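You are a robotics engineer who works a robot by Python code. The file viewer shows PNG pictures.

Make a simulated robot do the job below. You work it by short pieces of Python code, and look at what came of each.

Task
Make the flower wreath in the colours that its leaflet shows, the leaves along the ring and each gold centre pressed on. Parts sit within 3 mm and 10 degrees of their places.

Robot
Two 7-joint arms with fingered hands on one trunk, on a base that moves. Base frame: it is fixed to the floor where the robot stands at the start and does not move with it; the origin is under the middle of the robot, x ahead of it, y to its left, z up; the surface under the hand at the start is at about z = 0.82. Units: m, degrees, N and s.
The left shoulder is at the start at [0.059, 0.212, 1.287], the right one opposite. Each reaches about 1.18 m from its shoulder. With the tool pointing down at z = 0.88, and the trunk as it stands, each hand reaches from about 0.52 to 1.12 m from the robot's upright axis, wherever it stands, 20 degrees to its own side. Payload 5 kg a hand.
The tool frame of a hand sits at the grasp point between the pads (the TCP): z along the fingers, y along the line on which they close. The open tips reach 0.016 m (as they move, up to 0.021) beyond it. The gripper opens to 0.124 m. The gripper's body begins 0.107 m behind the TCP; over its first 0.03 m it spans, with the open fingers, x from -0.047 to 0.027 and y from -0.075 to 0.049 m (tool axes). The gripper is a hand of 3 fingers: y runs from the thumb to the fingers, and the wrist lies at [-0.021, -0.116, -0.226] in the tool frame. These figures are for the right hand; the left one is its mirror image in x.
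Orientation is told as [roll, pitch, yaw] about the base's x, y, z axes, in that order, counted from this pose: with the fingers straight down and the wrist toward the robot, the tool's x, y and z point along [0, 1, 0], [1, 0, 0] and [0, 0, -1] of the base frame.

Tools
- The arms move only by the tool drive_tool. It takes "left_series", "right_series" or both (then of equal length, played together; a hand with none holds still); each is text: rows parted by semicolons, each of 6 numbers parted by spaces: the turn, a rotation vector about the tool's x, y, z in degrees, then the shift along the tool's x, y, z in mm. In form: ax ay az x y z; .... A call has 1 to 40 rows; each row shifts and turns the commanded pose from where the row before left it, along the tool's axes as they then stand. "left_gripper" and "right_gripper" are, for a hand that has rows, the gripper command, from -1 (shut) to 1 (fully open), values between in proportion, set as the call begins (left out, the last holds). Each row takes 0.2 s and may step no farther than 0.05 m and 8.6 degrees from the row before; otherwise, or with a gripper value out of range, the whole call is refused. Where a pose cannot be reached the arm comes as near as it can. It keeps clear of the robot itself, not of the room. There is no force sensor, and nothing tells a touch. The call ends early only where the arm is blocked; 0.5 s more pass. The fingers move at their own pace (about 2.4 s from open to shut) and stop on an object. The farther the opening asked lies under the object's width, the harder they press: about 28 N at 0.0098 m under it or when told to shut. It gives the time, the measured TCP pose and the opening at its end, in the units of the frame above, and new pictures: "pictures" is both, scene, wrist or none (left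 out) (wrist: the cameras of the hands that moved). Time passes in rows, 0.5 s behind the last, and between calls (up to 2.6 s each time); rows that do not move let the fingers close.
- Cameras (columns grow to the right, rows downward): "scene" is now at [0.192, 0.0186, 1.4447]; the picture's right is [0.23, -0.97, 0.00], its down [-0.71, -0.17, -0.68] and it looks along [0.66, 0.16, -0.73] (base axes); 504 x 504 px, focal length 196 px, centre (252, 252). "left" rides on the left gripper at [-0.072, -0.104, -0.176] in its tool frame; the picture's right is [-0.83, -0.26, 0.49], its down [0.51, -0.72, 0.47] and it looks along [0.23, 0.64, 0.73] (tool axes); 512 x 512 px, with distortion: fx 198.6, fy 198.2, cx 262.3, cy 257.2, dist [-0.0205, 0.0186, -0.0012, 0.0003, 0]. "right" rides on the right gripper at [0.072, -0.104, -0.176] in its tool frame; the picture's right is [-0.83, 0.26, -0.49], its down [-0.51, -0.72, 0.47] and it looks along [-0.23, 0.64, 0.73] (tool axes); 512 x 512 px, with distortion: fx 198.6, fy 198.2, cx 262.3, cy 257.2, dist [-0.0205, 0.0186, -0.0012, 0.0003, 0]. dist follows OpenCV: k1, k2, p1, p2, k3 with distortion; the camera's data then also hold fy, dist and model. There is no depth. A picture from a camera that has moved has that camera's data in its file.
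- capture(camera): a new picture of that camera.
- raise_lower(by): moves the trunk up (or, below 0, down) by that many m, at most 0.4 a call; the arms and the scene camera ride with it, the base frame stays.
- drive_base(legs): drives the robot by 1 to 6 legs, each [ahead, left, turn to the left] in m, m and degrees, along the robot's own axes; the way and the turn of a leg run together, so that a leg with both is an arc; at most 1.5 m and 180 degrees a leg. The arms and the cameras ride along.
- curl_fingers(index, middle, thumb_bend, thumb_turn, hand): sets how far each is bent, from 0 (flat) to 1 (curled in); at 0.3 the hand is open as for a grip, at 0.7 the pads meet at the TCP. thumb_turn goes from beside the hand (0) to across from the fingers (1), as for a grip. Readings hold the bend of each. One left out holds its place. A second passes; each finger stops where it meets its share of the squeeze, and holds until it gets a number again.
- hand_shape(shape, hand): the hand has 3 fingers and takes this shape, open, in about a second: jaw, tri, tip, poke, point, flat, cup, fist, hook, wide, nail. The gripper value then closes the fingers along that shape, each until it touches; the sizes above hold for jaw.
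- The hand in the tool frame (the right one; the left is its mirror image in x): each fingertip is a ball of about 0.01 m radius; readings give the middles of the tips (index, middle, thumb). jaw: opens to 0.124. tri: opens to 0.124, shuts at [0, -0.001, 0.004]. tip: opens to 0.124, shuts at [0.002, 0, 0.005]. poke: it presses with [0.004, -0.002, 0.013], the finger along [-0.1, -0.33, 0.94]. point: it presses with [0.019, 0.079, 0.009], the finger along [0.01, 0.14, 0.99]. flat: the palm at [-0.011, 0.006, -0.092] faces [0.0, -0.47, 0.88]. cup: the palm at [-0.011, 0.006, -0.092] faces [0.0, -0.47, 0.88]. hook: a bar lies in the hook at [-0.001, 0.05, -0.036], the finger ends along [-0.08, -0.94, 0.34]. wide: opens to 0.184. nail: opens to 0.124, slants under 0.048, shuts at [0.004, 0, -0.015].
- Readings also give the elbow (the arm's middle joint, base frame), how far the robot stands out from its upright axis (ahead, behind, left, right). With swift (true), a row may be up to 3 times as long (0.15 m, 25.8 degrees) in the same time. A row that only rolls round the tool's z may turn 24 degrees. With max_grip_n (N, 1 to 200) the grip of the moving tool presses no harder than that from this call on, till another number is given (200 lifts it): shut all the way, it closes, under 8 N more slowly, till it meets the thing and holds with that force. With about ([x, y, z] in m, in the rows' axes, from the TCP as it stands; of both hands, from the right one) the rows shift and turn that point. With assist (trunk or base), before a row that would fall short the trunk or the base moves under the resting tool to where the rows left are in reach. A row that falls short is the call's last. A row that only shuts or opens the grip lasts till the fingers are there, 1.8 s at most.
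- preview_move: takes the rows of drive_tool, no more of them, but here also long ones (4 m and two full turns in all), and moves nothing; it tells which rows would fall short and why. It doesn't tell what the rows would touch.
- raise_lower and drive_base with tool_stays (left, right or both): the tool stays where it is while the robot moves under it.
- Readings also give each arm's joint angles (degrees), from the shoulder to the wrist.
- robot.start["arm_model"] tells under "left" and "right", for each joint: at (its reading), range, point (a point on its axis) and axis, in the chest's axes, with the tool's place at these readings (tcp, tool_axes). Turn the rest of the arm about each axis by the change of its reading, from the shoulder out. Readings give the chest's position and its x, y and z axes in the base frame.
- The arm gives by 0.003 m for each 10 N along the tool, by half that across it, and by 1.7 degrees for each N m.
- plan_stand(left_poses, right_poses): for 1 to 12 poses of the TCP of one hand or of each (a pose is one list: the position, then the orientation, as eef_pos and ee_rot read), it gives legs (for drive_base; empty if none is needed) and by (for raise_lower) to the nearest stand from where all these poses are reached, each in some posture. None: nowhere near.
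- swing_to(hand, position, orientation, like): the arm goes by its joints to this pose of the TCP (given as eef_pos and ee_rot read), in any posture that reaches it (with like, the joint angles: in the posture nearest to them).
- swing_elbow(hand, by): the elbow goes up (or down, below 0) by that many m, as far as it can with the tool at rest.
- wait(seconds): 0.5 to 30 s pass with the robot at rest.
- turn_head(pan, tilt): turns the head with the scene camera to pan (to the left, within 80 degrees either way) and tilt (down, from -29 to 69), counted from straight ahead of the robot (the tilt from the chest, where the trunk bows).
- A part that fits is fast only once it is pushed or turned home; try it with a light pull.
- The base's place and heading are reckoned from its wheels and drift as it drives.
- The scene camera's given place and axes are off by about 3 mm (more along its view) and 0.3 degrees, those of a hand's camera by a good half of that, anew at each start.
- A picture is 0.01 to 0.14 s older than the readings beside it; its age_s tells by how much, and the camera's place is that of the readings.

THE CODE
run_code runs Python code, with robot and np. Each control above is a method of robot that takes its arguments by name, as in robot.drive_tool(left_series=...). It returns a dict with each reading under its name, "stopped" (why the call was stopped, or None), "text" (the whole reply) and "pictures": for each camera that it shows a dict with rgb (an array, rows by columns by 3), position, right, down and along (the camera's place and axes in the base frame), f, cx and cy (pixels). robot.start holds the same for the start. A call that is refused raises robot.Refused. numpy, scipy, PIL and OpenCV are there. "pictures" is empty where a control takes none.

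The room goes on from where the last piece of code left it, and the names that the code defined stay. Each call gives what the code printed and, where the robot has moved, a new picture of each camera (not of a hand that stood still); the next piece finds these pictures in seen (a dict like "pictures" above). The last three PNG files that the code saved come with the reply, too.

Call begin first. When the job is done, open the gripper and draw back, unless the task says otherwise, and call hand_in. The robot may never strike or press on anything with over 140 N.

Request:
begin()

```text
The code runs in /workdir/runs/start0.
clock: 0.0
left_eef_pos: [0.5918, 0.3647, 1.1077]
left_ee_rot: [-0.1, -0.1, 0.0]
left_opening: 0.1238
left_shape: jaw
left_bend: [0.3, 0.3, 0.3, 0.97]
left_fingertips: [[-0.0084, 0.0711, 0.0045], [0.016, 0.0707, 0.0046], [-0.0005, -0.0719, 0.0012]]
left_joint angles: [48.3, 57.5, -3.3, 130.1, 55.5, -98.8, 35.0]
left_elbow: [0.2051, 0.6136, 1.0672]
right_eef_pos: [0.7794, -0.1264, 1.1121]
right_ee_rot: [0.0, 0.0, 0.0]
right_opening: 0.1238
right_shape: jaw
right_bend: [0.3, 0.3, 0.3, 0.97]
right_fingertips: [[0.0088, 0.0708, 0.0035], [-0.0163, 0.0716, 0.005], [0.0011, -0.0726, 0.0021]]
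right_joint angles: [68.7, 6.4, -13.4, 106.4, 9.0, -113.5, 15.9]
right_elbow: [0.4263, -0.2551, 0.9829]
trunk travel left (down, up): [-0.477, 0.087]
robot x, y, heading: [0.0008, 0.002, 0.2]
stands out: [0.874, 0.26, 0.711, 0.326]
chest position: [0.0412, -0.0, 1.2951]
chest axes: [[0.9225, 0.0, -0.3859], [0.0, 1.0, 0.0], [0.3859, 0.0, 0.9225]]
head pan, tilt: [13.5, 47.1]
at 0 s; pictures: scene, right, left
```

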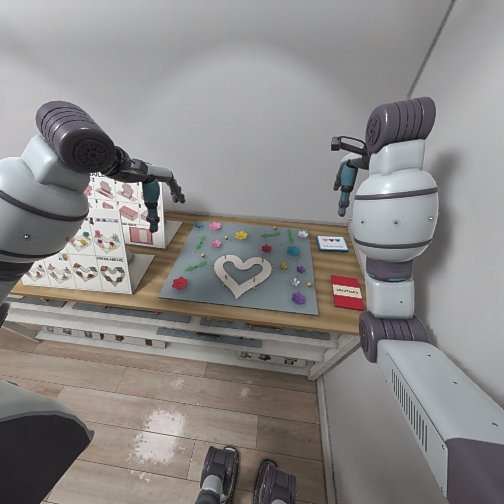

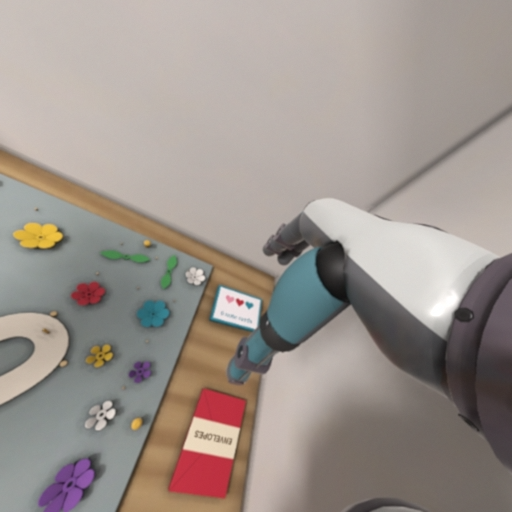

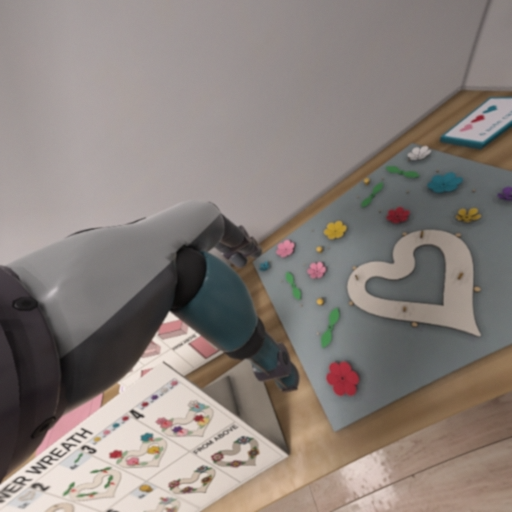

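```python
import numpy as np, cv2, time
from PIL import Image
s=robot.start
print(s.keys())
for k,v in s['pictures'].items():
    print(k,{a:b for a,b in v.items() if a!='rgb'})
print(s['arm_model'])
def crop(p,x0,y0,x1,y1,sc,name):
    im=p['rgb'] if isinstance(p,dict) else p
    c=np.ascontiguousarray(im[y0:y1,x0:x1])
    c=cv2.resize(c,None,fx=sc,fy=sc,interpolation=cv2.INTER_CUBIC)
    Image.fromarray(c).save(name)
crop(s['pictures']['scene'],0,150,380,340,4,'a.png')
crop(s['pictures']['left'],0,300,300,512,4,'b.png')
```

```text
dict_keys(['stopped', 'text', 'clock', 'left_eef_pos', 'left_ee_rot', 'left_opening', 'left_shape', 'left_bend', 'left_fingertips', 'left_joint angles', 'left_elbow', 'right_eef_pos', 'right_ee_rot', 'right_opening', 'right_shape', 'right_bend', 'right_fingertips', 'right_joint angles', 'right_elbow', 'trunk travel left (down, up)', 'robot x, y, heading', 'stands out', 'chest position', 'chest axes', 'head pan, tilt', 'pictures', 'arm_model'])
scene {'position': array([0.192 , 0.0186, 1.4447]), 'right': array([ 0.2331, -0.9725,  0.    ]), 'down': array([-0.7122, -0.1707, -0.6809]), 'along': array([ 0.6622,  0.1587, -0.7323]), 'f': 195.6, 'cx': 252.0, 'cy': 252.0, 'age_s': 0.087}
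right {'position': array([ 0.6741, -0.0521,  1.2903]), 'right': array([ 0.2619, -0.8296,  0.493 ]), 'down': array([-0.7207, -0.5079, -0.4719]), 'along': array([ 0.6419, -0.2317, -0.7309]), 'f': 198.6, 'cx': 262.3, 'cy': 257.2, 'fy': 198.2, 'dist': array([-0.0205,  0.0186, -0.0012,  0.0003,  0.    ]), 'model': 'radial', 'age_s': 0.074}
left {'position': array([0.4885, 0.2925, 1.2852]), 'right': array([-0.2617, -0.8314, -0.4903]), 'down': array([-0.7228,  0.5055, -0.4712]), 'along': array([ 0.6396,  0.231 , -0.7332]), 'f': 198.6, 'cx': 262.3, 'cy': 257.2, 'fy': 198.2, 'dist': array([-0.0205,  0.0186, -0.0012,  0.0003,  0.    ]), 'model': 'radial', 'age_s': 0.091}
{'left': {'at': [48.3, 57.48, -3.26, 130.1, 55.48, -98.81, 35.03], 'range': [[-66.0, 170.0], [-23.0, 147.0], [-147.0, 147.0], [2.0, 144.0], [-164.0, 164.0], [-115.0, 115.0], [-172.0, 172.0]], 'point': [[0.02, 0.1279, 0.0], [0.02, 0.2117, 0.0], [0.0776, 0.3327, -0.0513], [0.2371, 0.614, -0.1454], [0.3035, 0.5564, -0.0291], [0.3866, 0.3863, 0.204], [0.4341, 0.3863, 0.1762]], 'axis': [[0.0, -1.0, 0.0], [0.6652, 0.0, 0.7467], [-0.4013, -0.8432, 0.3576], [0.5907, -0.5367, -0.6025], [-0.2769, 0.5665, -0.7761], [-0.2896, -0.8193, -0.4948], [-0.863, 0.0, 0.5052]], 'slides': [False, False, False, False, False, False, False], 'tcp': [0.5804, 0.3649, 0.0405], 'tool_axes': [[-0.0004, 1.0, -0.0007], [0.9228, 0.0007, 0.3852], [0.3852, -0.0005, -0.9228]]}, 'right': {'at': [68.7, 6.37, -13.37, 106.36, 8.95, -113.48, 15.93], 'range': [[-66.0, 170.0], [-23.0, 147.0], [-147.0, 147.0], [2.0, 144.0], [-164.0, 164.0], [-115.0, 115.0], [-172.0, 172.0]], 'point': [[0.02, -0.128, 0.0], [0.02, -0.2117, 0.0], [0.1529, -0.2277, -0.0518], [0.4765, -0.2566, -0.1405], [0.5265, -0.2225, -0.0078], [0.5569, -0.1469, 0.2812], [0.6044, -0.1469, 0.2534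]], 'axis': [[0.0, -1.0, 0.0], [-0.3632, 0.0, -0.9317], [0.9259, -0.1109, -0.361], [-0.0166, -0.9669, 0.2546], [0.1012, 0.2517, 0.9625], [0.1384, -0.9616, 0.2369], [0.8633, -0.0001, -0.5048]], 'slides': [False, False, False, False, False, False, False], 'tcp': [0.7507, -0.1256, 0.1178], 'tool_axes': [[0.0001, 1.0, 0.0], [0.9226, -0.0001, 0.3857], [0.3857, 0.0, -0.9226]]}}
at 0 s; pictures: a.png, b.png
```

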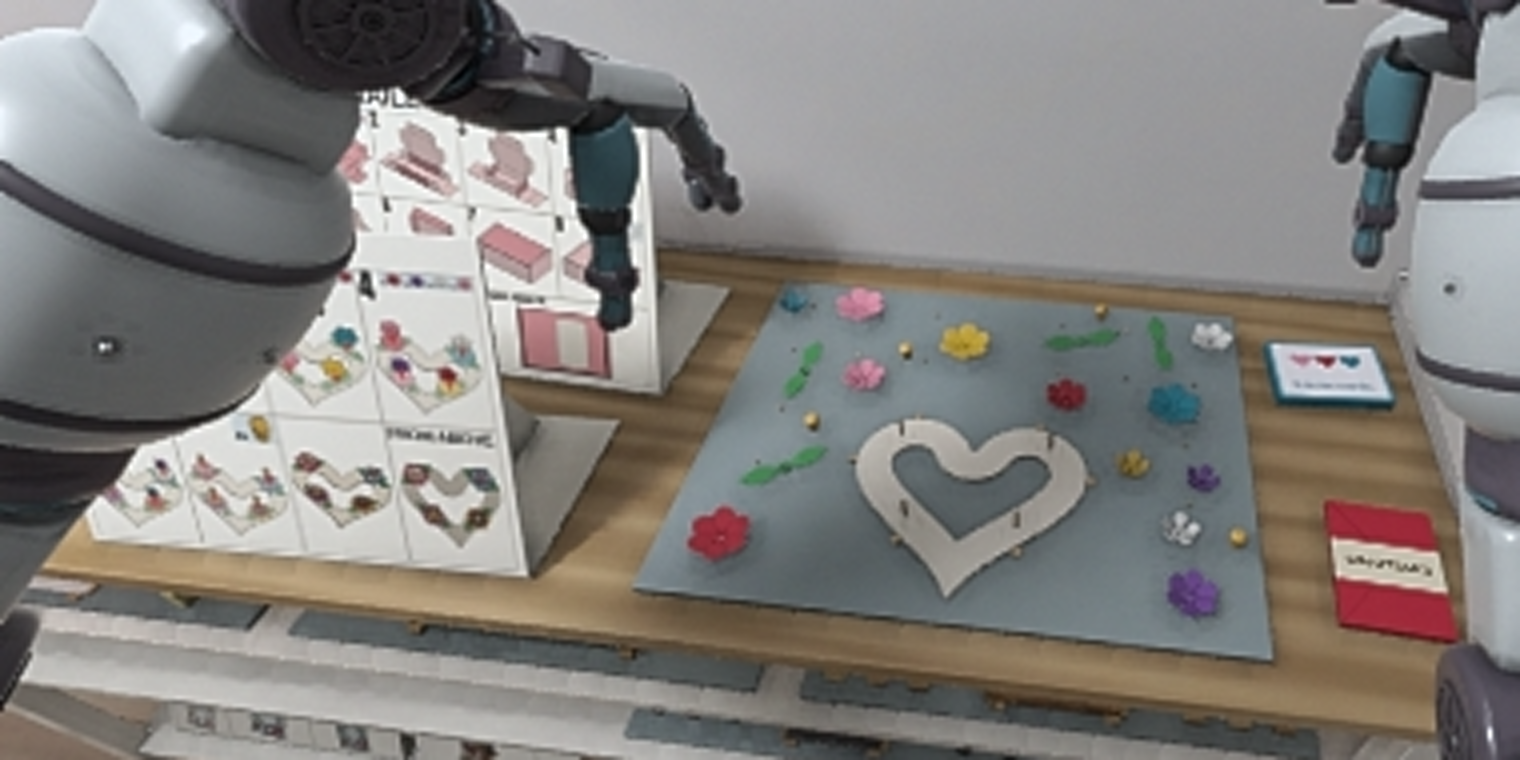

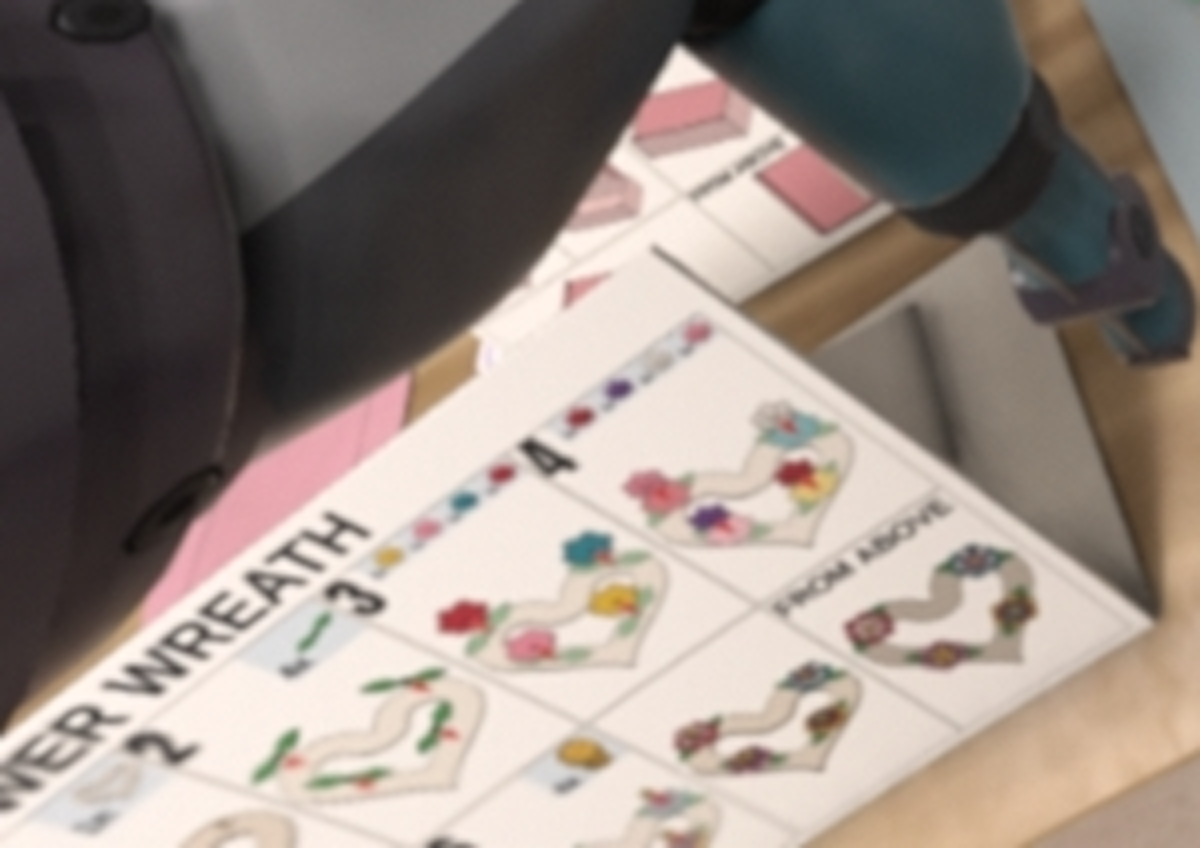

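```python
from scipy.spatial.transform import Rotation as Rot
R0=np.array([[0,1,0],[1,0,0],[0,0,-1.]]).T
def rpy2R(rpy): return Rot.from_euler('xyz',rpy,degrees=True).as_matrix()@R0
def R2rpy(R): return Rot.from_matrix(R@R0.T).as_euler('xyz',degrees=True)
def Kd(p):
    K=np.array([[p['f'],0,p['cx']],[0,p.get('fy',p['f']),p['cy']],[0,0,1.]])
    d=np.array(p.get('dist',np.zeros(5)),float)
    return K,d
def camR(p): return np.array([p['right'],p['down'],p['along']]).T
def ray(p,u,v):
    K,d=Kd(p)
    n=cv2.undistortPoints(np.array([[[u,v]]],float),K,d)[0,0]
    r=camR(p)@np.array([n[0],n[1],1.]); return r/np.linalg.norm(r)
def onz(p,u,v,z):
    r=ray(p,u,v); o=np.array(p['position']); return o+r*(z-o[2])/r[2]
def proj(p,X):
    X=np.atleast_2d(np.array(X,float)); K,d=Kd(p)
    Xc=(X-p['position'])@camR(p)
    x=Xc[:,0]/Xc[:,2]; y=Xc[:,1]/Xc[:,2]; r2=x*x+y*y
    k=1+d[0]*r2+d[1]*r2*r2+d[4]*r2**3
    xd=x*k+2*d[2]*x*y+d[3]*(r2+2*x*x); yd=y*k+d[2]*(r2+2*y*y)+2*d[3]*x*y
    return np.c_[K[0,0]*xd+K[0,2],K[1,1]*yd+K[1,2]]
def tri(obs):
    A=np.zeros((3,3));b=np.zeros(3)
    for p,u,v in obs:
        r=ray(p,u,v);M=np.eye(3)-np.outer(r,r);A+=M;b+=M@np.array(p['position'])
    X=np.linalg.solve(A,b)
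    return X,[np.round(proj(p,X)[0]-[u,v],2) for p,u,v in obs]
def ortho(p,x0,x1,y0,y1,z,res=0.0005,interp=cv2.INTER_CUBIC):
    # top view: up = +x, left = +y
    xs=np.arange(x1,x0,-res); ys=np.arange(y1,y0,-res)
    X,Y=np.meshgrid(xs,ys,indexing='ij')
    uv=proj(p,np.c_[X.ravel(),Y.ravel(),np.full(X.size,z)]).reshape(X.shape+(2,)).astype(np.float32)
    return cv2.remap(p['rgb'],uv[...,0],uv[...,1],interp)
def grid(im,x0,x1,y0,y1,res,step=0.02,col=(255,255,0),full=False):
    im=im.copy()
    for x in np.arange(np.ceil(x0/step-1e-6)*step,x1,step):
        r=int(round((x1-x)/res)); cv2.line(im,(0,r),(im.shape[1] if full else 8,r),col,1); cv2.putText(im,'%.3f'%x,(9,r+4),0,0.4,col,1)
    for y in np.arange(np.ceil(y0/step-1e-6)*step,y1,step):
        c=int(round((y1-y)/res)); cv2.line(im,(c,0),(c,im.shape[0] if full else 8),col,1); cv2.putText(im,'%.3f'%y,(c-18,20),0,0.4,col,1)
    return im
def save(im,n): Image.fromarray(im).save(n)
P0=s['pictures']
sc=P0['scene']
for n,(u,v) in dict(leafBR=(530/4,150+573/4),leafBL=(95/4,150+540/4),matBL=(636/4,150+588/4),matBR=(1272/4,150+658/4),matTL=(783/4,150+285/4),matTR=(1232/4,150+318/4),heart=(975/4,150+500/4),wall=(1392/4,150+305/4)).items():
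    print(n,onz(sc,u,v,0.82).round(3))
print(tri([(sc,636/4,150+588/4),(P0['left'],337,430)]))
print(tri([(sc,1232/4,150+318/4),(P0['left'],415,144),(P0['right'],212,266)]))
print(tri([(sc,473/4,150+236/4),(P0['left'],655/4,300+245/4)]))
o=ortho(sc,0.45,1.1,-0.35,0.9,0.82,0.001); save(grid(o,0.45,1.1,-0.35,0.9,0.001,0.05),'a.png')
```

```text
leafBR [0.456 0.53  0.82 ]
leafBL [0.391 0.951 0.82 ]
matBL [0.464 0.427 0.82 ]
matBR [ 0.53  -0.129  0.82 ]
matTL [0.899 0.483 0.82 ]
matTR [ 0.967 -0.077  0.82 ]
heart [0.629 0.157 0.82 ]
wall [ 1.038 -0.269  0.82 ]
(array([0.45656829, 0.41413461, 0.83890959]), [array([ 0.31, -0.08]), array([-0.27,  0.61])])
(array([ 0.9466377 , -0.07611334,  0.83829972]), [array([ 0.44, -0.33]), array([-2.43, -0.42]), array([-0.75,  2.45])])
(array([0.59074685, 0.53684468, 1.09121454]), [array([0.89, 0.41]), array([-2.06,  0.9 ])])
at 0 s; pictures: a.png
```

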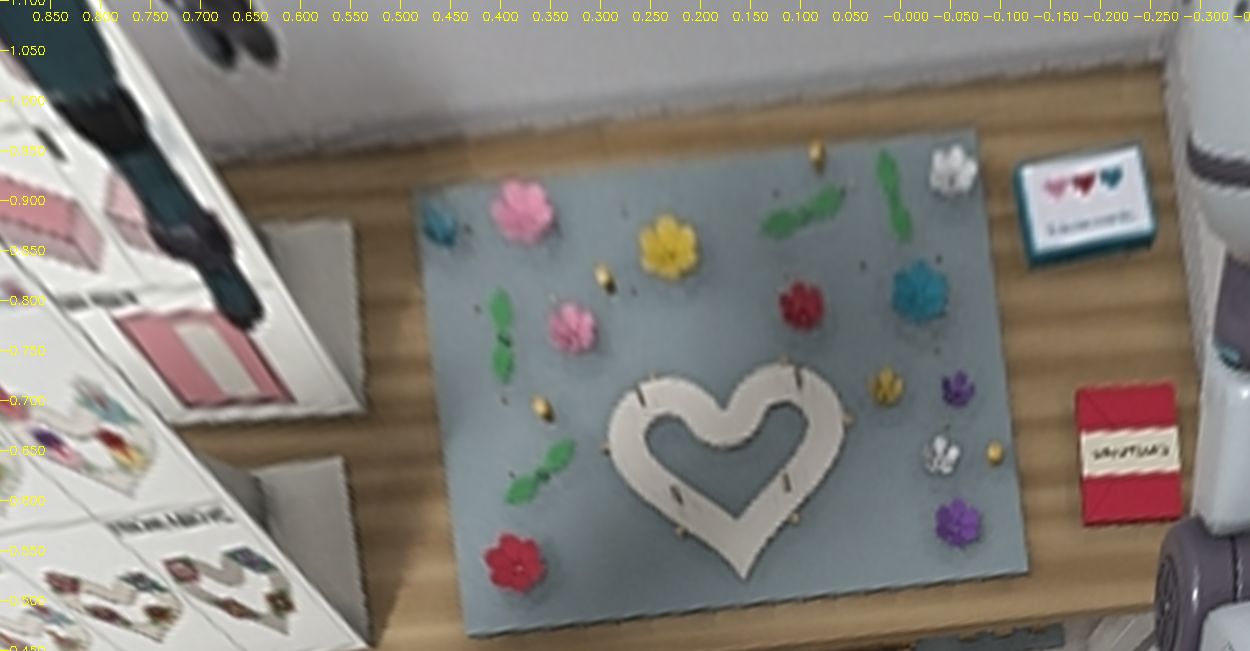

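```python
ST={'r':s}
def upd(r): ST['r']=r; return r
def pose(h,r=None):
    r=r or ST['r']; return np.array(r[h+'_eef_pos'],float), rpy2R(r[h+'_ee_rot'])
def mkrows(p0,Ra,wps,step=0.04,astep=7.5):
    rows=[];p=p0.copy();R=Ra.copy()
    for w in wps:
        p1=np.array(w[0],float); R1=R if w[1] is None else (w[1] if np.shape(w[1])==(3,3) else rpy2R(w[1]))
        st=w[2] if len(w)>2 else step
        rv=Rot.from_matrix(R.T@R1).as_rotvec()
        n=max(1,int(np.ceil(np.linalg.norm(p1-p)/st-1e-9)),int(np.ceil(np.degrees(np.linalg.norm(rv))/astep-1e-9)))
        dp=(p1-p)/n; dR=Rot.from_rotvec(rv/n).as_matrix()
        for i in range(n):
            rows.append(np.r_[np.degrees(rv/n),R.T@dp*1000]); R=R@dR; p=p+dp
    return rows,p,R
def ser(rows): return '; '.join(' '.join('%.4f'%x for x in r) for r in rows)
def show(r,h):
    print(h,'pos',r[h+'_eef_pos'],'rot',r[h+'_ee_rot'],'open',r[h+'_opening'],'elbow',r[h+'_elbow'],'j',r[h+'_joint angles'],'stopped',r['stopped'],'t',r['clock'])
def prev(h,wps):
    p,R=pose(h); rows,_,_=mkrows(p,R,wps,step=0.049,astep=8.5)
    r=robot.preview_move(**{h+'_series':ser(rows)}); print(r['text']); return r
CMD={'left':pose('left'),'right':pose('right')}
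def go(h,wps,grip=None,step=0.04,pics='none',base='cmd',quiet=False,**kw):
    p,R=CMD[h] if base=='cmd' else pose(h)
    rows,p1,R1=mkrows(p,R,wps,step)
    r=None
    for i in range(0,len(rows),40):
        a={h+'_series':ser(rows[i:i+40])}
        if grip is not None: a[h+'_gripper']=grip
        if pics!='none' and i+40>=len(rows): a['pictures']=pics
        r=upd(robot.drive_tool(**a,**kw))
        if r['stopped']: break
    if r['stopped']: CMD[h]=pose(h); print('STOPPED',r['text'])
    else: CMD[h]=(p1,R1)
    if not quiet:
        show(r,h); pm,Rm=pose(h); print('   err mm',((pm-p1)*1000).round(1),'deg',np.degrees(Rot.from_matrix(Rm@R1.T).as_rotvec()).round(2))
    return r
prev('left',[([0.40,0.42,1.14],[0,0,0]),([0.36,0.62,1.12],[0,0,0]),([0.34,0.80,1.08],[0,0,0])])
```

```text
left hand would fall short: row 4, 5 (row 4: joint 4 at its end (1 is at the shoulder); short by 0.007 m and 0.0 degrees; another posture of the arm reaches the last pose; with assist the robot looks for a place from which the rows are in reach)
left fingertips at the last pose, as now bent (base frame): [[0.41, 0.791, 1.077], [0.41, 0.816, 1.076], [0.267, 0.8, 1.079]]
at 0 s; pictures: scene
```

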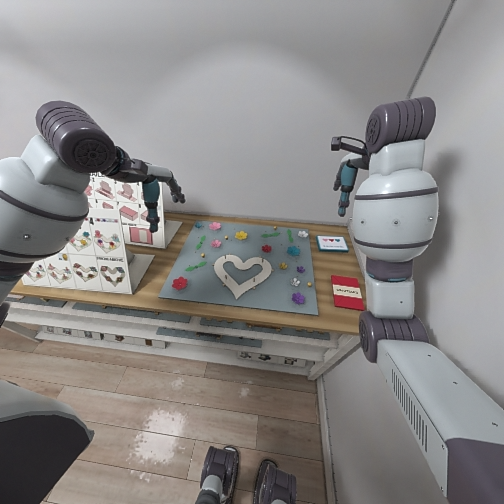

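```python
r=upd(robot.turn_head(pan=80,tilt=50)); a=r['pictures']['scene']
r=upd(robot.turn_head(pan=-80,tilt=50)); b=r['pictures']['scene']
save(np.hstack([a['rgb'],b['rgb']]),'a.png')
r=upd(robot.turn_head(pan=13.5,tilt=47))
print(r['text'])
HA,HB=a,b
```

```text
clock: 6.7
left_eef_pos: [0.5918, 0.3647, 1.1077]
left_ee_rot: [-0.1, -0.1, 0.0]
left_opening: 0.1238
left_shape: jaw
left_bend: [0.3, 0.3, 0.3, 0.97]
left_fingertips: [[-0.0084, 0.0711, 0.0045], [0.016, 0.0707, 0.0046], [-0.0005, -0.0719, 0.0012]]
left_joint angles: [48.3, 57.5, -3.3, 130.1, 55.5, -98.8, 35.0]
left_elbow: [0.2051, 0.6136, 1.0672]
right_eef_pos: [0.7794, -0.1264, 1.1122]
right_ee_rot: [0.0, 0.0, 0.0]
right_opening: 0.1238
right_shape: jaw
right_bend: [0.3, 0.3, 0.3, 0.97]
right_fingertips: [[0.0088, 0.0708, 0.0035], [-0.0163, 0.0716, 0.005], [0.0011, -0.0726, 0.0021]]
right_joint angles: [68.7, 6.4, -13.4, 106.4, 9.0, -113.5, 15.9]
right_elbow: [0.4263, -0.2551, 0.9829]
trunk travel left (down, up): [-0.477, 0.087]
robot x, y, heading: [0.0008, 0.002, 0.2]
stands out: [0.874, 0.26, 0.711, 0.326]
chest position: [0.0412, -0.0, 1.2951]
chest axes: [[0.9225, 0.0, -0.3859], [0.0, 1.0, 0.0], [0.3859, 0.0, 0.9225]]
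head pan, tilt: [13.5, 47.0]
at 7 s; pictures: scene, a.png
```

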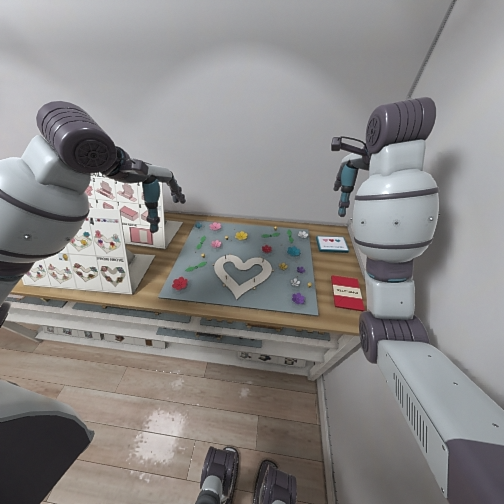

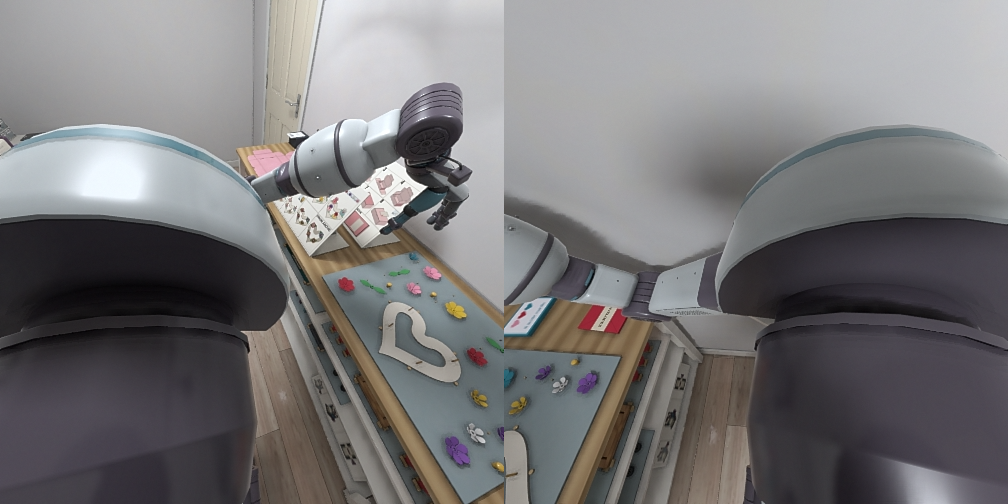

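```python
r=upd(robot.drive_base(legs=[[-0.2,0,0],[0,0.15,0],[0,0,6.6]]))
print(r['text'])
CMD={'left':pose('left'),'right':pose('right')}
```

```text
clock: 10.9
left_eef_pos: [0.3381, 0.5857, 1.1083]
left_ee_rot: [-0.1, 0.1, 7.1]
left_opening: 0.1238
left_shape: jaw
left_bend: [0.3, 0.3, 0.3, 0.97]
left_fingertips: [[-0.0084, 0.0711, 0.0045], [0.016, 0.0707, 0.0046], [-0.0005, -0.0719, 0.0012]]
left_joint angles: [48.3, 57.5, -3.3, 130.1, 55.5, -98.8, 35.0]
left_elbow: [-0.0781, 0.7821, 1.0701]
right_eef_pos: [0.5838, 0.1214, 1.1144]
right_ee_rot: [-0.1, 0.1, 7.0]
right_opening: 0.1235
right_shape: jaw
right_bend: [0.3, 0.3, 0.3, 0.97]
right_fingertips: [[0.0088, 0.0708, 0.0035], [-0.0163, 0.0716, 0.005], [0.0011, -0.0726, 0.0021]]
right_joint angles: [68.7, 6.4, -13.4, 106.4, 9.0, -113.5, 15.9]
right_elbow: [0.2477, -0.0492, 0.9816]
trunk travel left (down, up): [-0.477, 0.087]
robot x, y, heading: [-0.2067, 0.1531, 7.0]
stands out: [0.874, 0.26, 0.712, 0.325]
chest position: [-0.1648, 0.1571, 1.2947]
chest axes: [[0.9157, 0.1129, -0.3856], [-0.1228, 0.9924, -0.001], [0.3826, 0.0482, 0.9227]]
head pan, tilt: [13.6, 47.0]
at 11 s; pictures: scene, right, left
```

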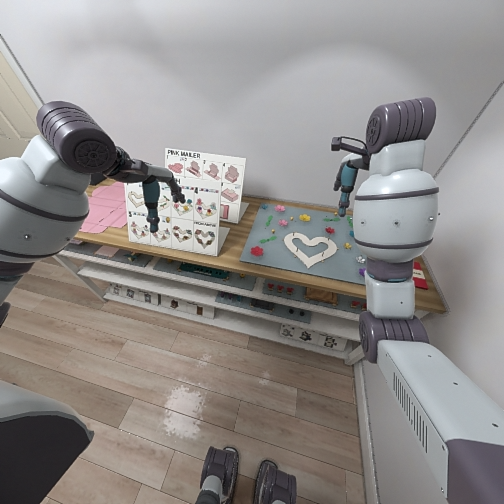

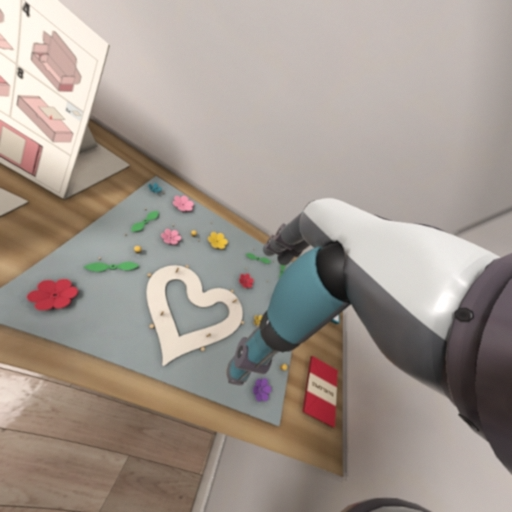

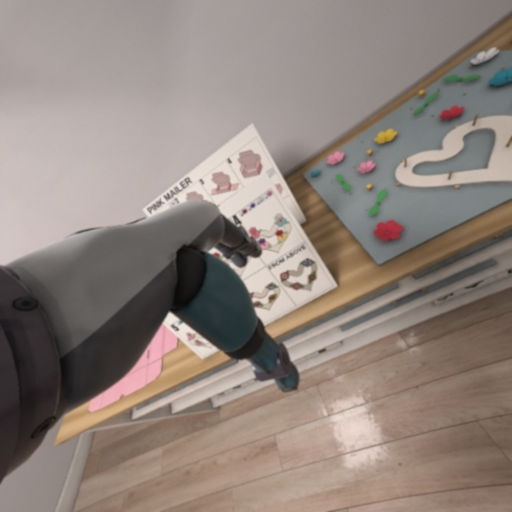

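```python
S1=dict(seen)
print('BR',tri([(S1['scene'],218,255),(S1['left'],337,285)]))
print('BL',tri([(S1['scene'],128,242),(S1['left'],203,358)]))
print('TR',tri([(S1['left'],268,183),(P0['left'],655/4,300+245/4),(sc,473/4,150+236/4)]))
prev('left',[([0.27,0.76,1.05],[0,0,20]),([0.27,0.78,0.93],[0,0,20])])
```

```text
BR (array([0.44567479, 0.520877  , 0.83651013]), [array([-0.46,  0.39]), array([ 0.13, -1.1 ])])
BL (array([0.38501711, 0.94031298, 0.82503085]), [array([1.11, 0.16]), array([-1.3 ,  1.06])])
TR (array([0.59894256, 0.55459   , 1.07199594]), [array([-4.13, -4.74]), array([1.01, 0.62]), array([0.83, 3.24])])
every row is in reach
left fingertips at the last pose, as now bent (base frame): [[0.34, 0.796, 0.926], [0.332, 0.819, 0.925], [0.203, 0.755, 0.928]]
at 11 s; pictures: scene
```

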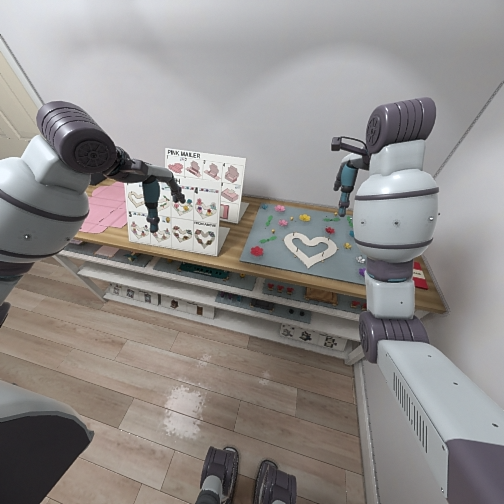

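```python
r=go('left',[([0.27,0.76,1.05],[0,0,20]),([0.28,0.78,0.93],[0,0,20])],pics='both')
L1=r['pictures']['left']
def plane_view(p,O,ex,ey,w,h,res):
    a=np.arange(0,w,res); b=np.arange(h,0,-res)
    B,A=np.meshgrid(b,a,indexing='ij')
    X=np.array(O)+A[...,None]*np.array(ex)+B[...,None]*np.array(ey)
    uv=proj(p,X.reshape(-1,3)).reshape(A.shape+(2,)).astype(np.float32)
    return cv2.remap(p['rgb'],uv[...,0],uv[...,1],cv2.INTER_CUBIC)
BL=np.array([0.393,0.935,0.836]);BR=np.array([0.4457,0.521,0.836])
ex=(BR-BL)/np.linalg.norm(BR-BL); fw=np.cross([0,0,1],ex); ey=fw*0.5+np.array([0,0,0.866])
save(plane_view(L1,BL-0.02*ex-0.02*ey,ex,ey,0.46,0.34,0.00035),'a.png')
```

```text
left pos [0.2821, 0.779, 0.9312] rot [-0.1, 0.0, 19.9] open 0.1238 elbow [-0.2441, 0.7376, 0.9871] j [11.4, 49.6, 24.8, 118.7, 44.4, -80.1, 19.1] stopped None t 13.2
   err mm [ 2.1 -1.   1.2] deg [-0.09 -0.03 -0.1 ]
at 13 s; pictures: scene, left, a.png
```

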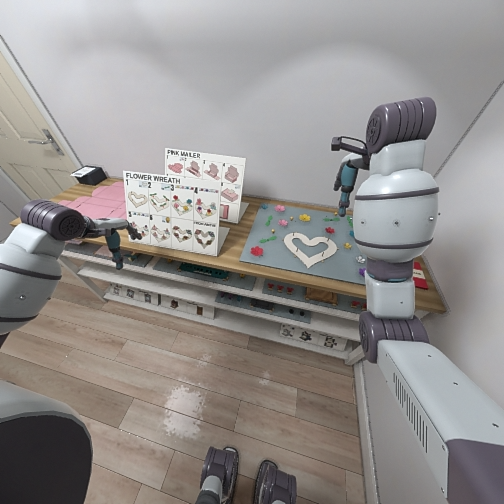

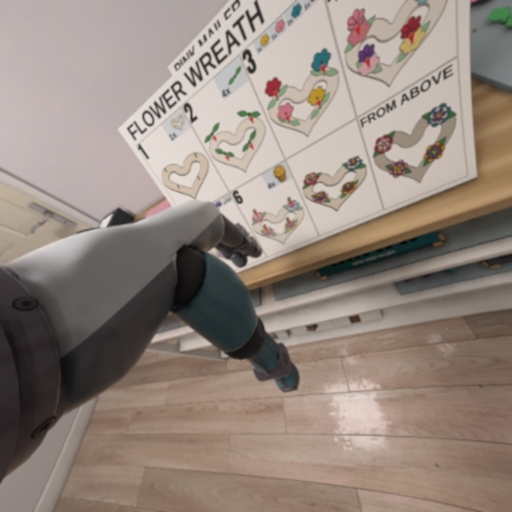

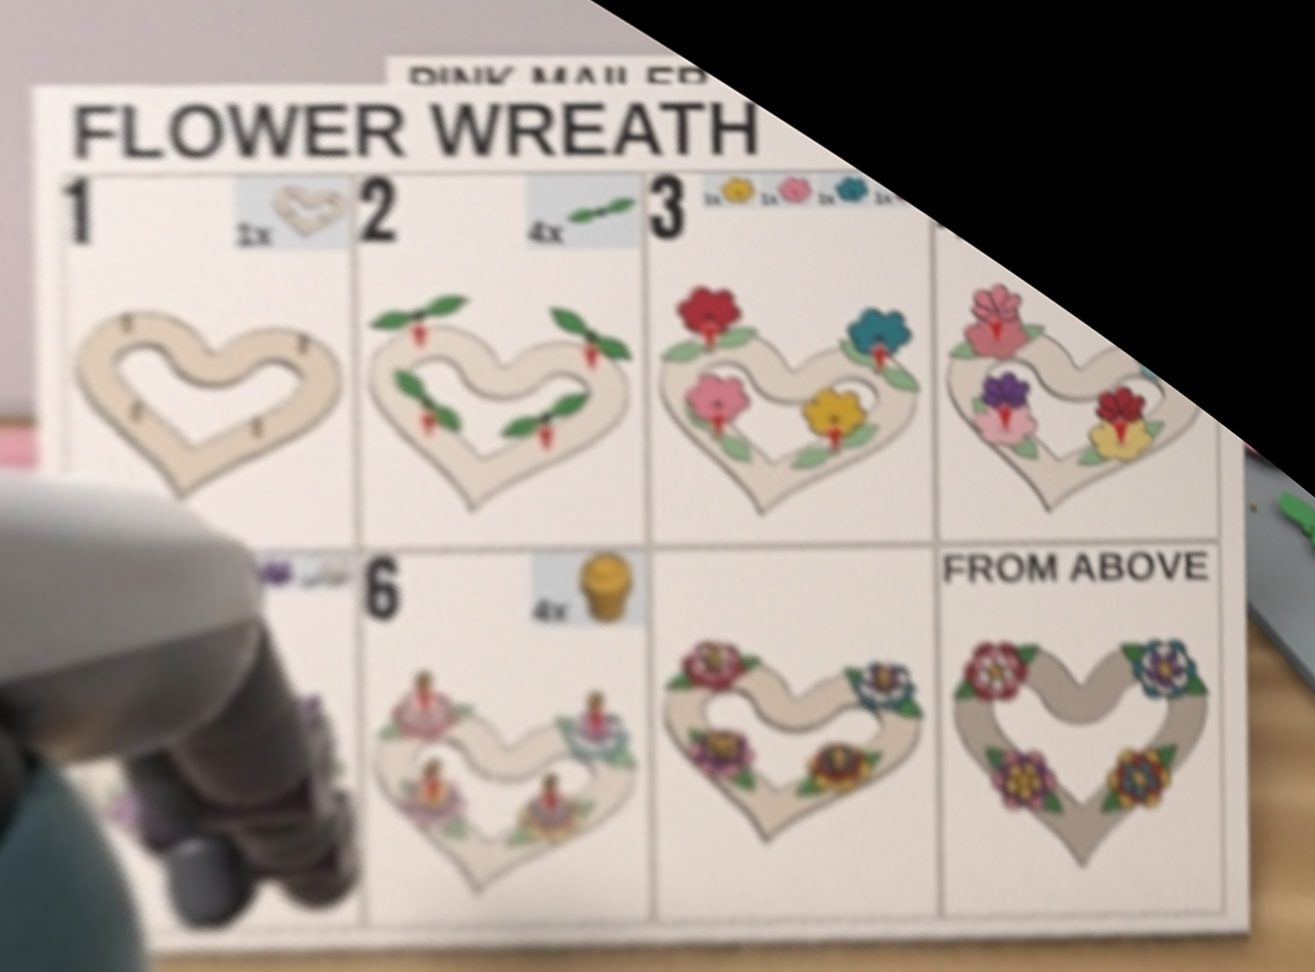

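```python
r=go('left',[([0.27,0.95,0.94],[0,0,20])],pics='wrist')
L2=r['pictures']['left']
save(plane_view(L2,BL-0.02*ex-0.02*ey,ex,ey,0.46,0.34,0.00035),'a.png')
r=go('left',[([0.29,0.80,0.96],[0,0,20]),([0.35,0.72,0.95],[0,-15,30])],pics='wrist')
L3=r['pictures']['left']
save(plane_view(L3,BL+0.18*ex-0.02*ey,ex,ey,0.26,0.30,0.00025),'b.png')
```

```text
left pos [0.271, 0.9495, 0.9403] rot [-0.1, 0.0, 19.9] open 0.1238 elbow [-0.2343, 0.7664, 1.0277] j [13.4, 55.0, 32.0, 97.6, 55.4, -74.2, 0.9] stopped None t 14.7
   err mm [ 1.  -0.5  0.3] deg [-0.09 -0.03 -0.1 ]
left pos [0.3522, 0.7197, 0.9509] rot [0.0, -15.2, 30.0] open 0.1238 elbow [-0.2005, 0.6953, 0.9383] j [18.8, 42.7, 12.9, 125.5, 19.3, -77.2, 35.3] stopped None t 16.7
   err mm [ 2.2 -0.3  0.9] deg [ 0.1  -0.17  0.  ]
at 17 s; pictures: scene, left, a.png, b.png
```

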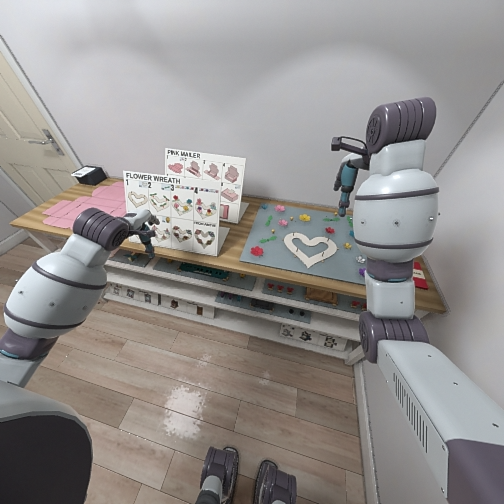

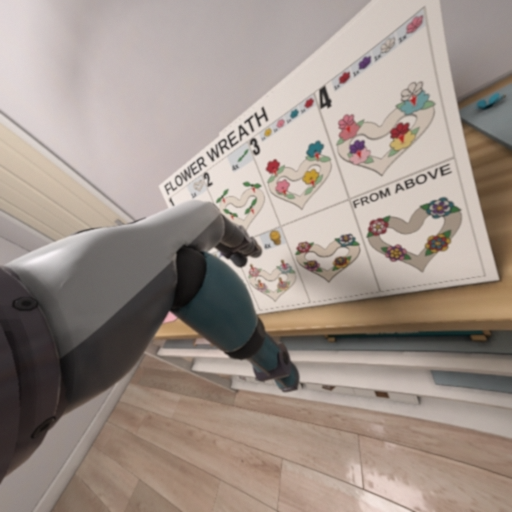

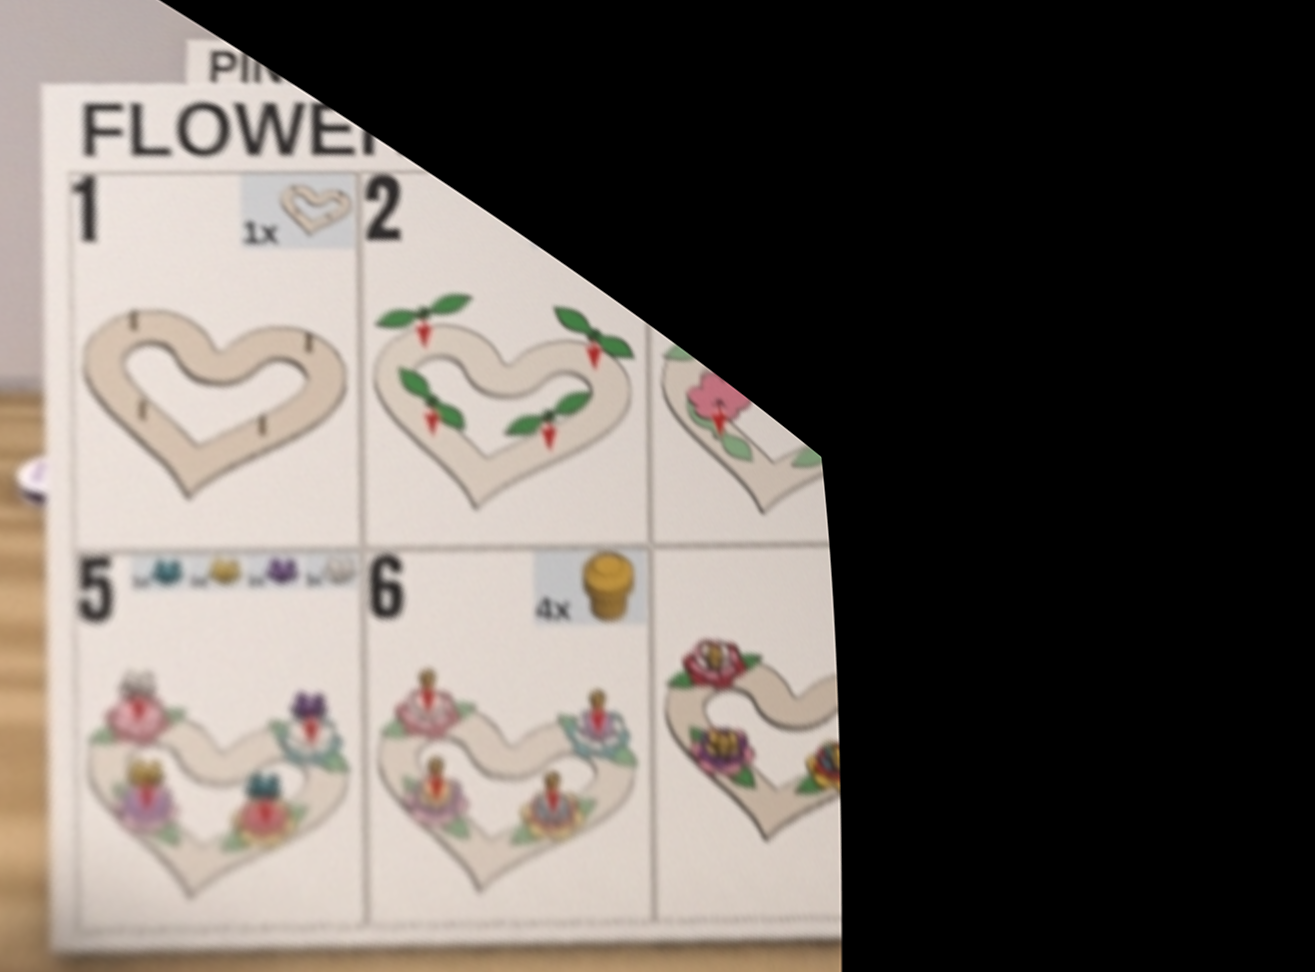

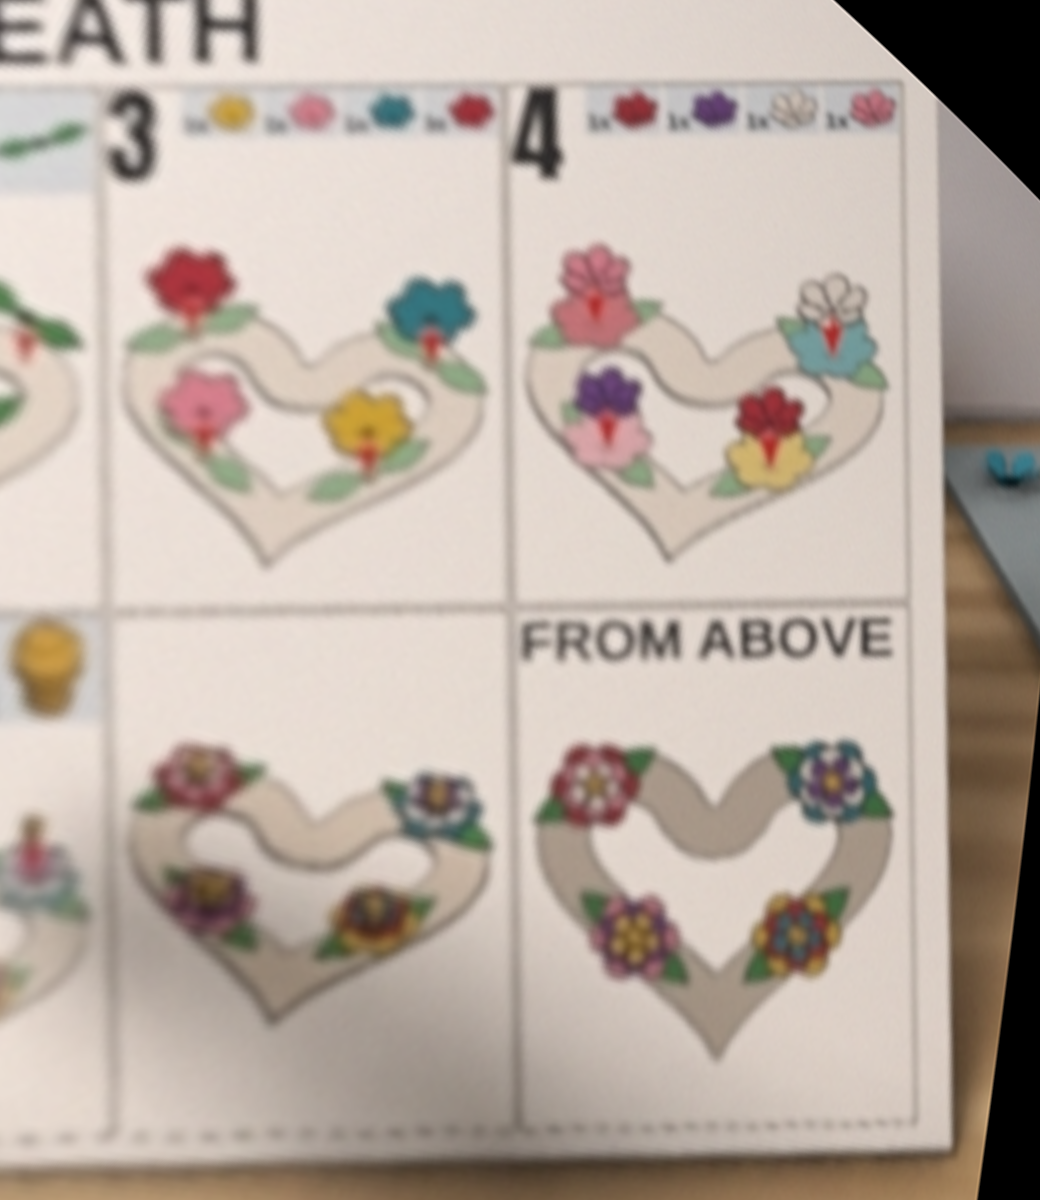

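```python
print(prev('left',[([0.33,0.68,0.93],[0,0,45]),([0.35,0.66,0.89],[0,0,58])])['text'][:0])
r=go('left',[([0.33,0.68,0.93],[0,0,45]),([0.35,0.66,0.89],[0,0,58])],pics='wrist')
L4=r['pictures']['left']
save(plane_view(L4,BL+0.30*ex+0.0*ey,ex,ey,0.13,0.14,0.000125),'b.png')
```

```text
every row is in reach
left fingertips at the last pose, as now bent (base frame): [[0.393, 0.715, 0.885], [0.373, 0.73, 0.884], [0.31, 0.599, 0.887]]

left pos [0.3493, 0.6583, 0.8905] rot [-0.1, -0.1, 57.8] open 0.1238 elbow [-0.1125, 0.6425, 0.9] j [31.2, 33.8, -1.1, 121.3, 4.6, -106.0, 56.2] stopped None t 18.2
   err mm [-0.7 -1.7  0.5] deg [ 0.03 -0.14 -0.2 ]
at 18 s; pictures: scene, left, b.png
```

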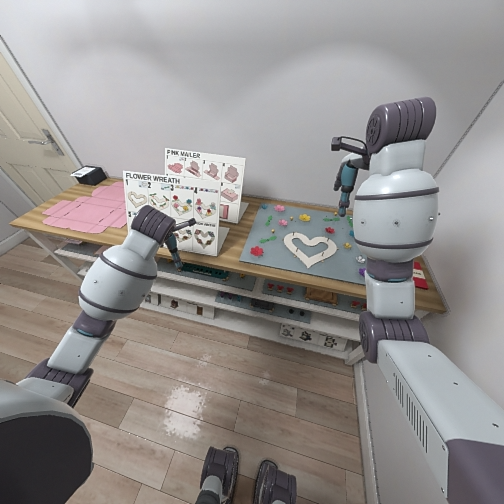

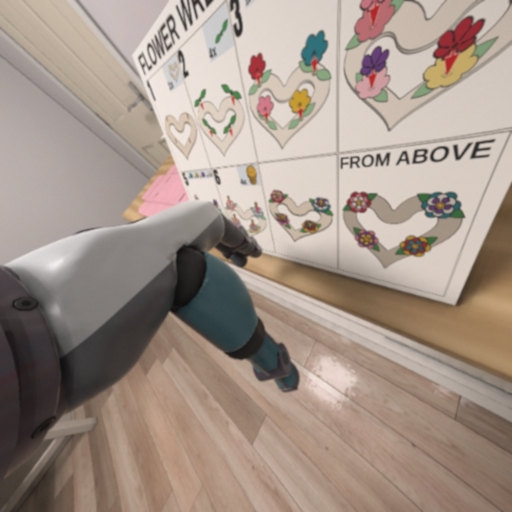

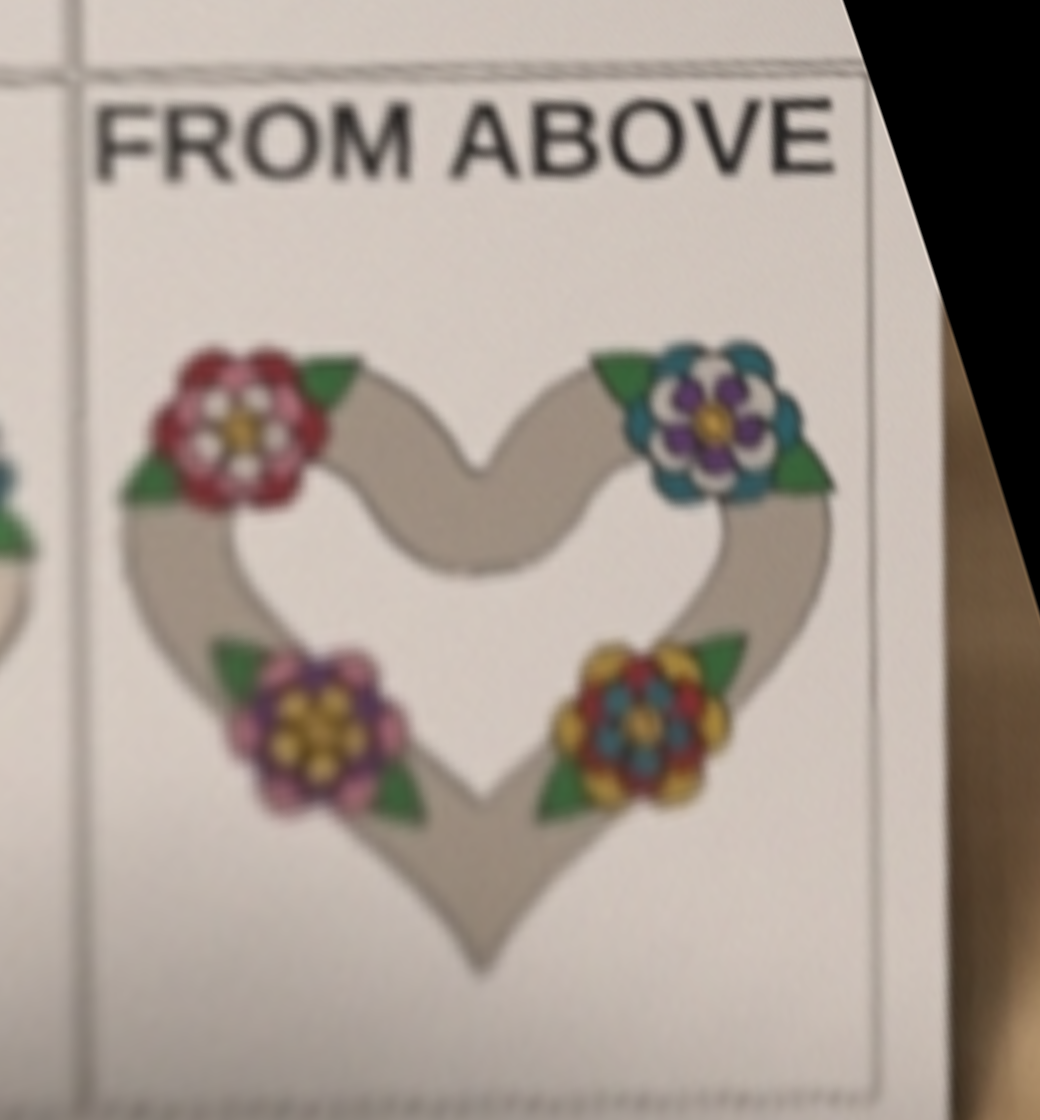

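```python
r=go('left',[([0.30,0.66,0.95],[0,0,45]),([0.30,0.60,1.12],[0,0,10]),([0.38,0.42,1.15],[0,0,7])])
r=upd(robot.drive_base(legs=[[0.11,-0.02,0]]))
print(r['text'])
CMD={'left':pose('left'),'right':pose('right')}
```

```text
left pos [0.3816, 0.4217, 1.1491] rot [0.0, 0.0, 7.0] open 0.1238 elbow [0.0732, 0.758, 1.1507] j [82.5, 51.0, -40.9, 131.0, 55.1, -104.3, 57.8] stopped None t 21.8
   err mm [ 1.6  1.7 -0.9] deg [ 0.  0. -0.]
clock: 23.6
left_eef_pos: [0.4929, 0.4143, 1.1489]
left_ee_rot: [0.0, 0.0, 6.9]
left_opening: 0.1238
left_shape: jaw
left_bend: [0.3, 0.3, 0.3, 0.97]
left_fingertips: [[-0.0084, 0.0711, 0.0045], [0.0162, 0.072, 0.0045], [-0.0005, -0.0719, 0.0012]]
left_joint angles: [82.5, 51.0, -40.9, 131.0, 55.1, -104.3, 57.8]
left_elbow: [0.1842, 0.7489, 1.1501]
right_eef_pos: [0.6938, 0.1154, 1.1143]
right_ee_rot: [0.0, 0.1, 6.9]
right_opening: 0.1236
right_shape: jaw
right_bend: [0.3, 0.3, 0.3, 0.97]
right_fingertips: [[0.0088, 0.0708, 0.0035], [-0.0163, 0.0716, 0.005], [0.0011, -0.0726, 0.0021]]
right_joint angles: [68.7, 6.4, -13.4, 106.3, 9.0, -113.5, 15.9]
right_elbow: [0.3595, -0.0621, 0.9811]
trunk travel left (down, up): [-0.477, 0.086]
robot x, y, heading: [-0.0949, 0.1438, 6.8]
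stands out: [0.874, 0.26, 0.66, 0.326]
chest position: [-0.0551, 0.1495, 1.2942]
chest axes: [[0.9159, 0.1122, -0.3853], [-0.1216, 0.9926, -0.0001], [0.3825, 0.047, 0.9228]]
head pan, tilt: [13.6, 47.0]
at 24 s; pictures: scene, right, left
```

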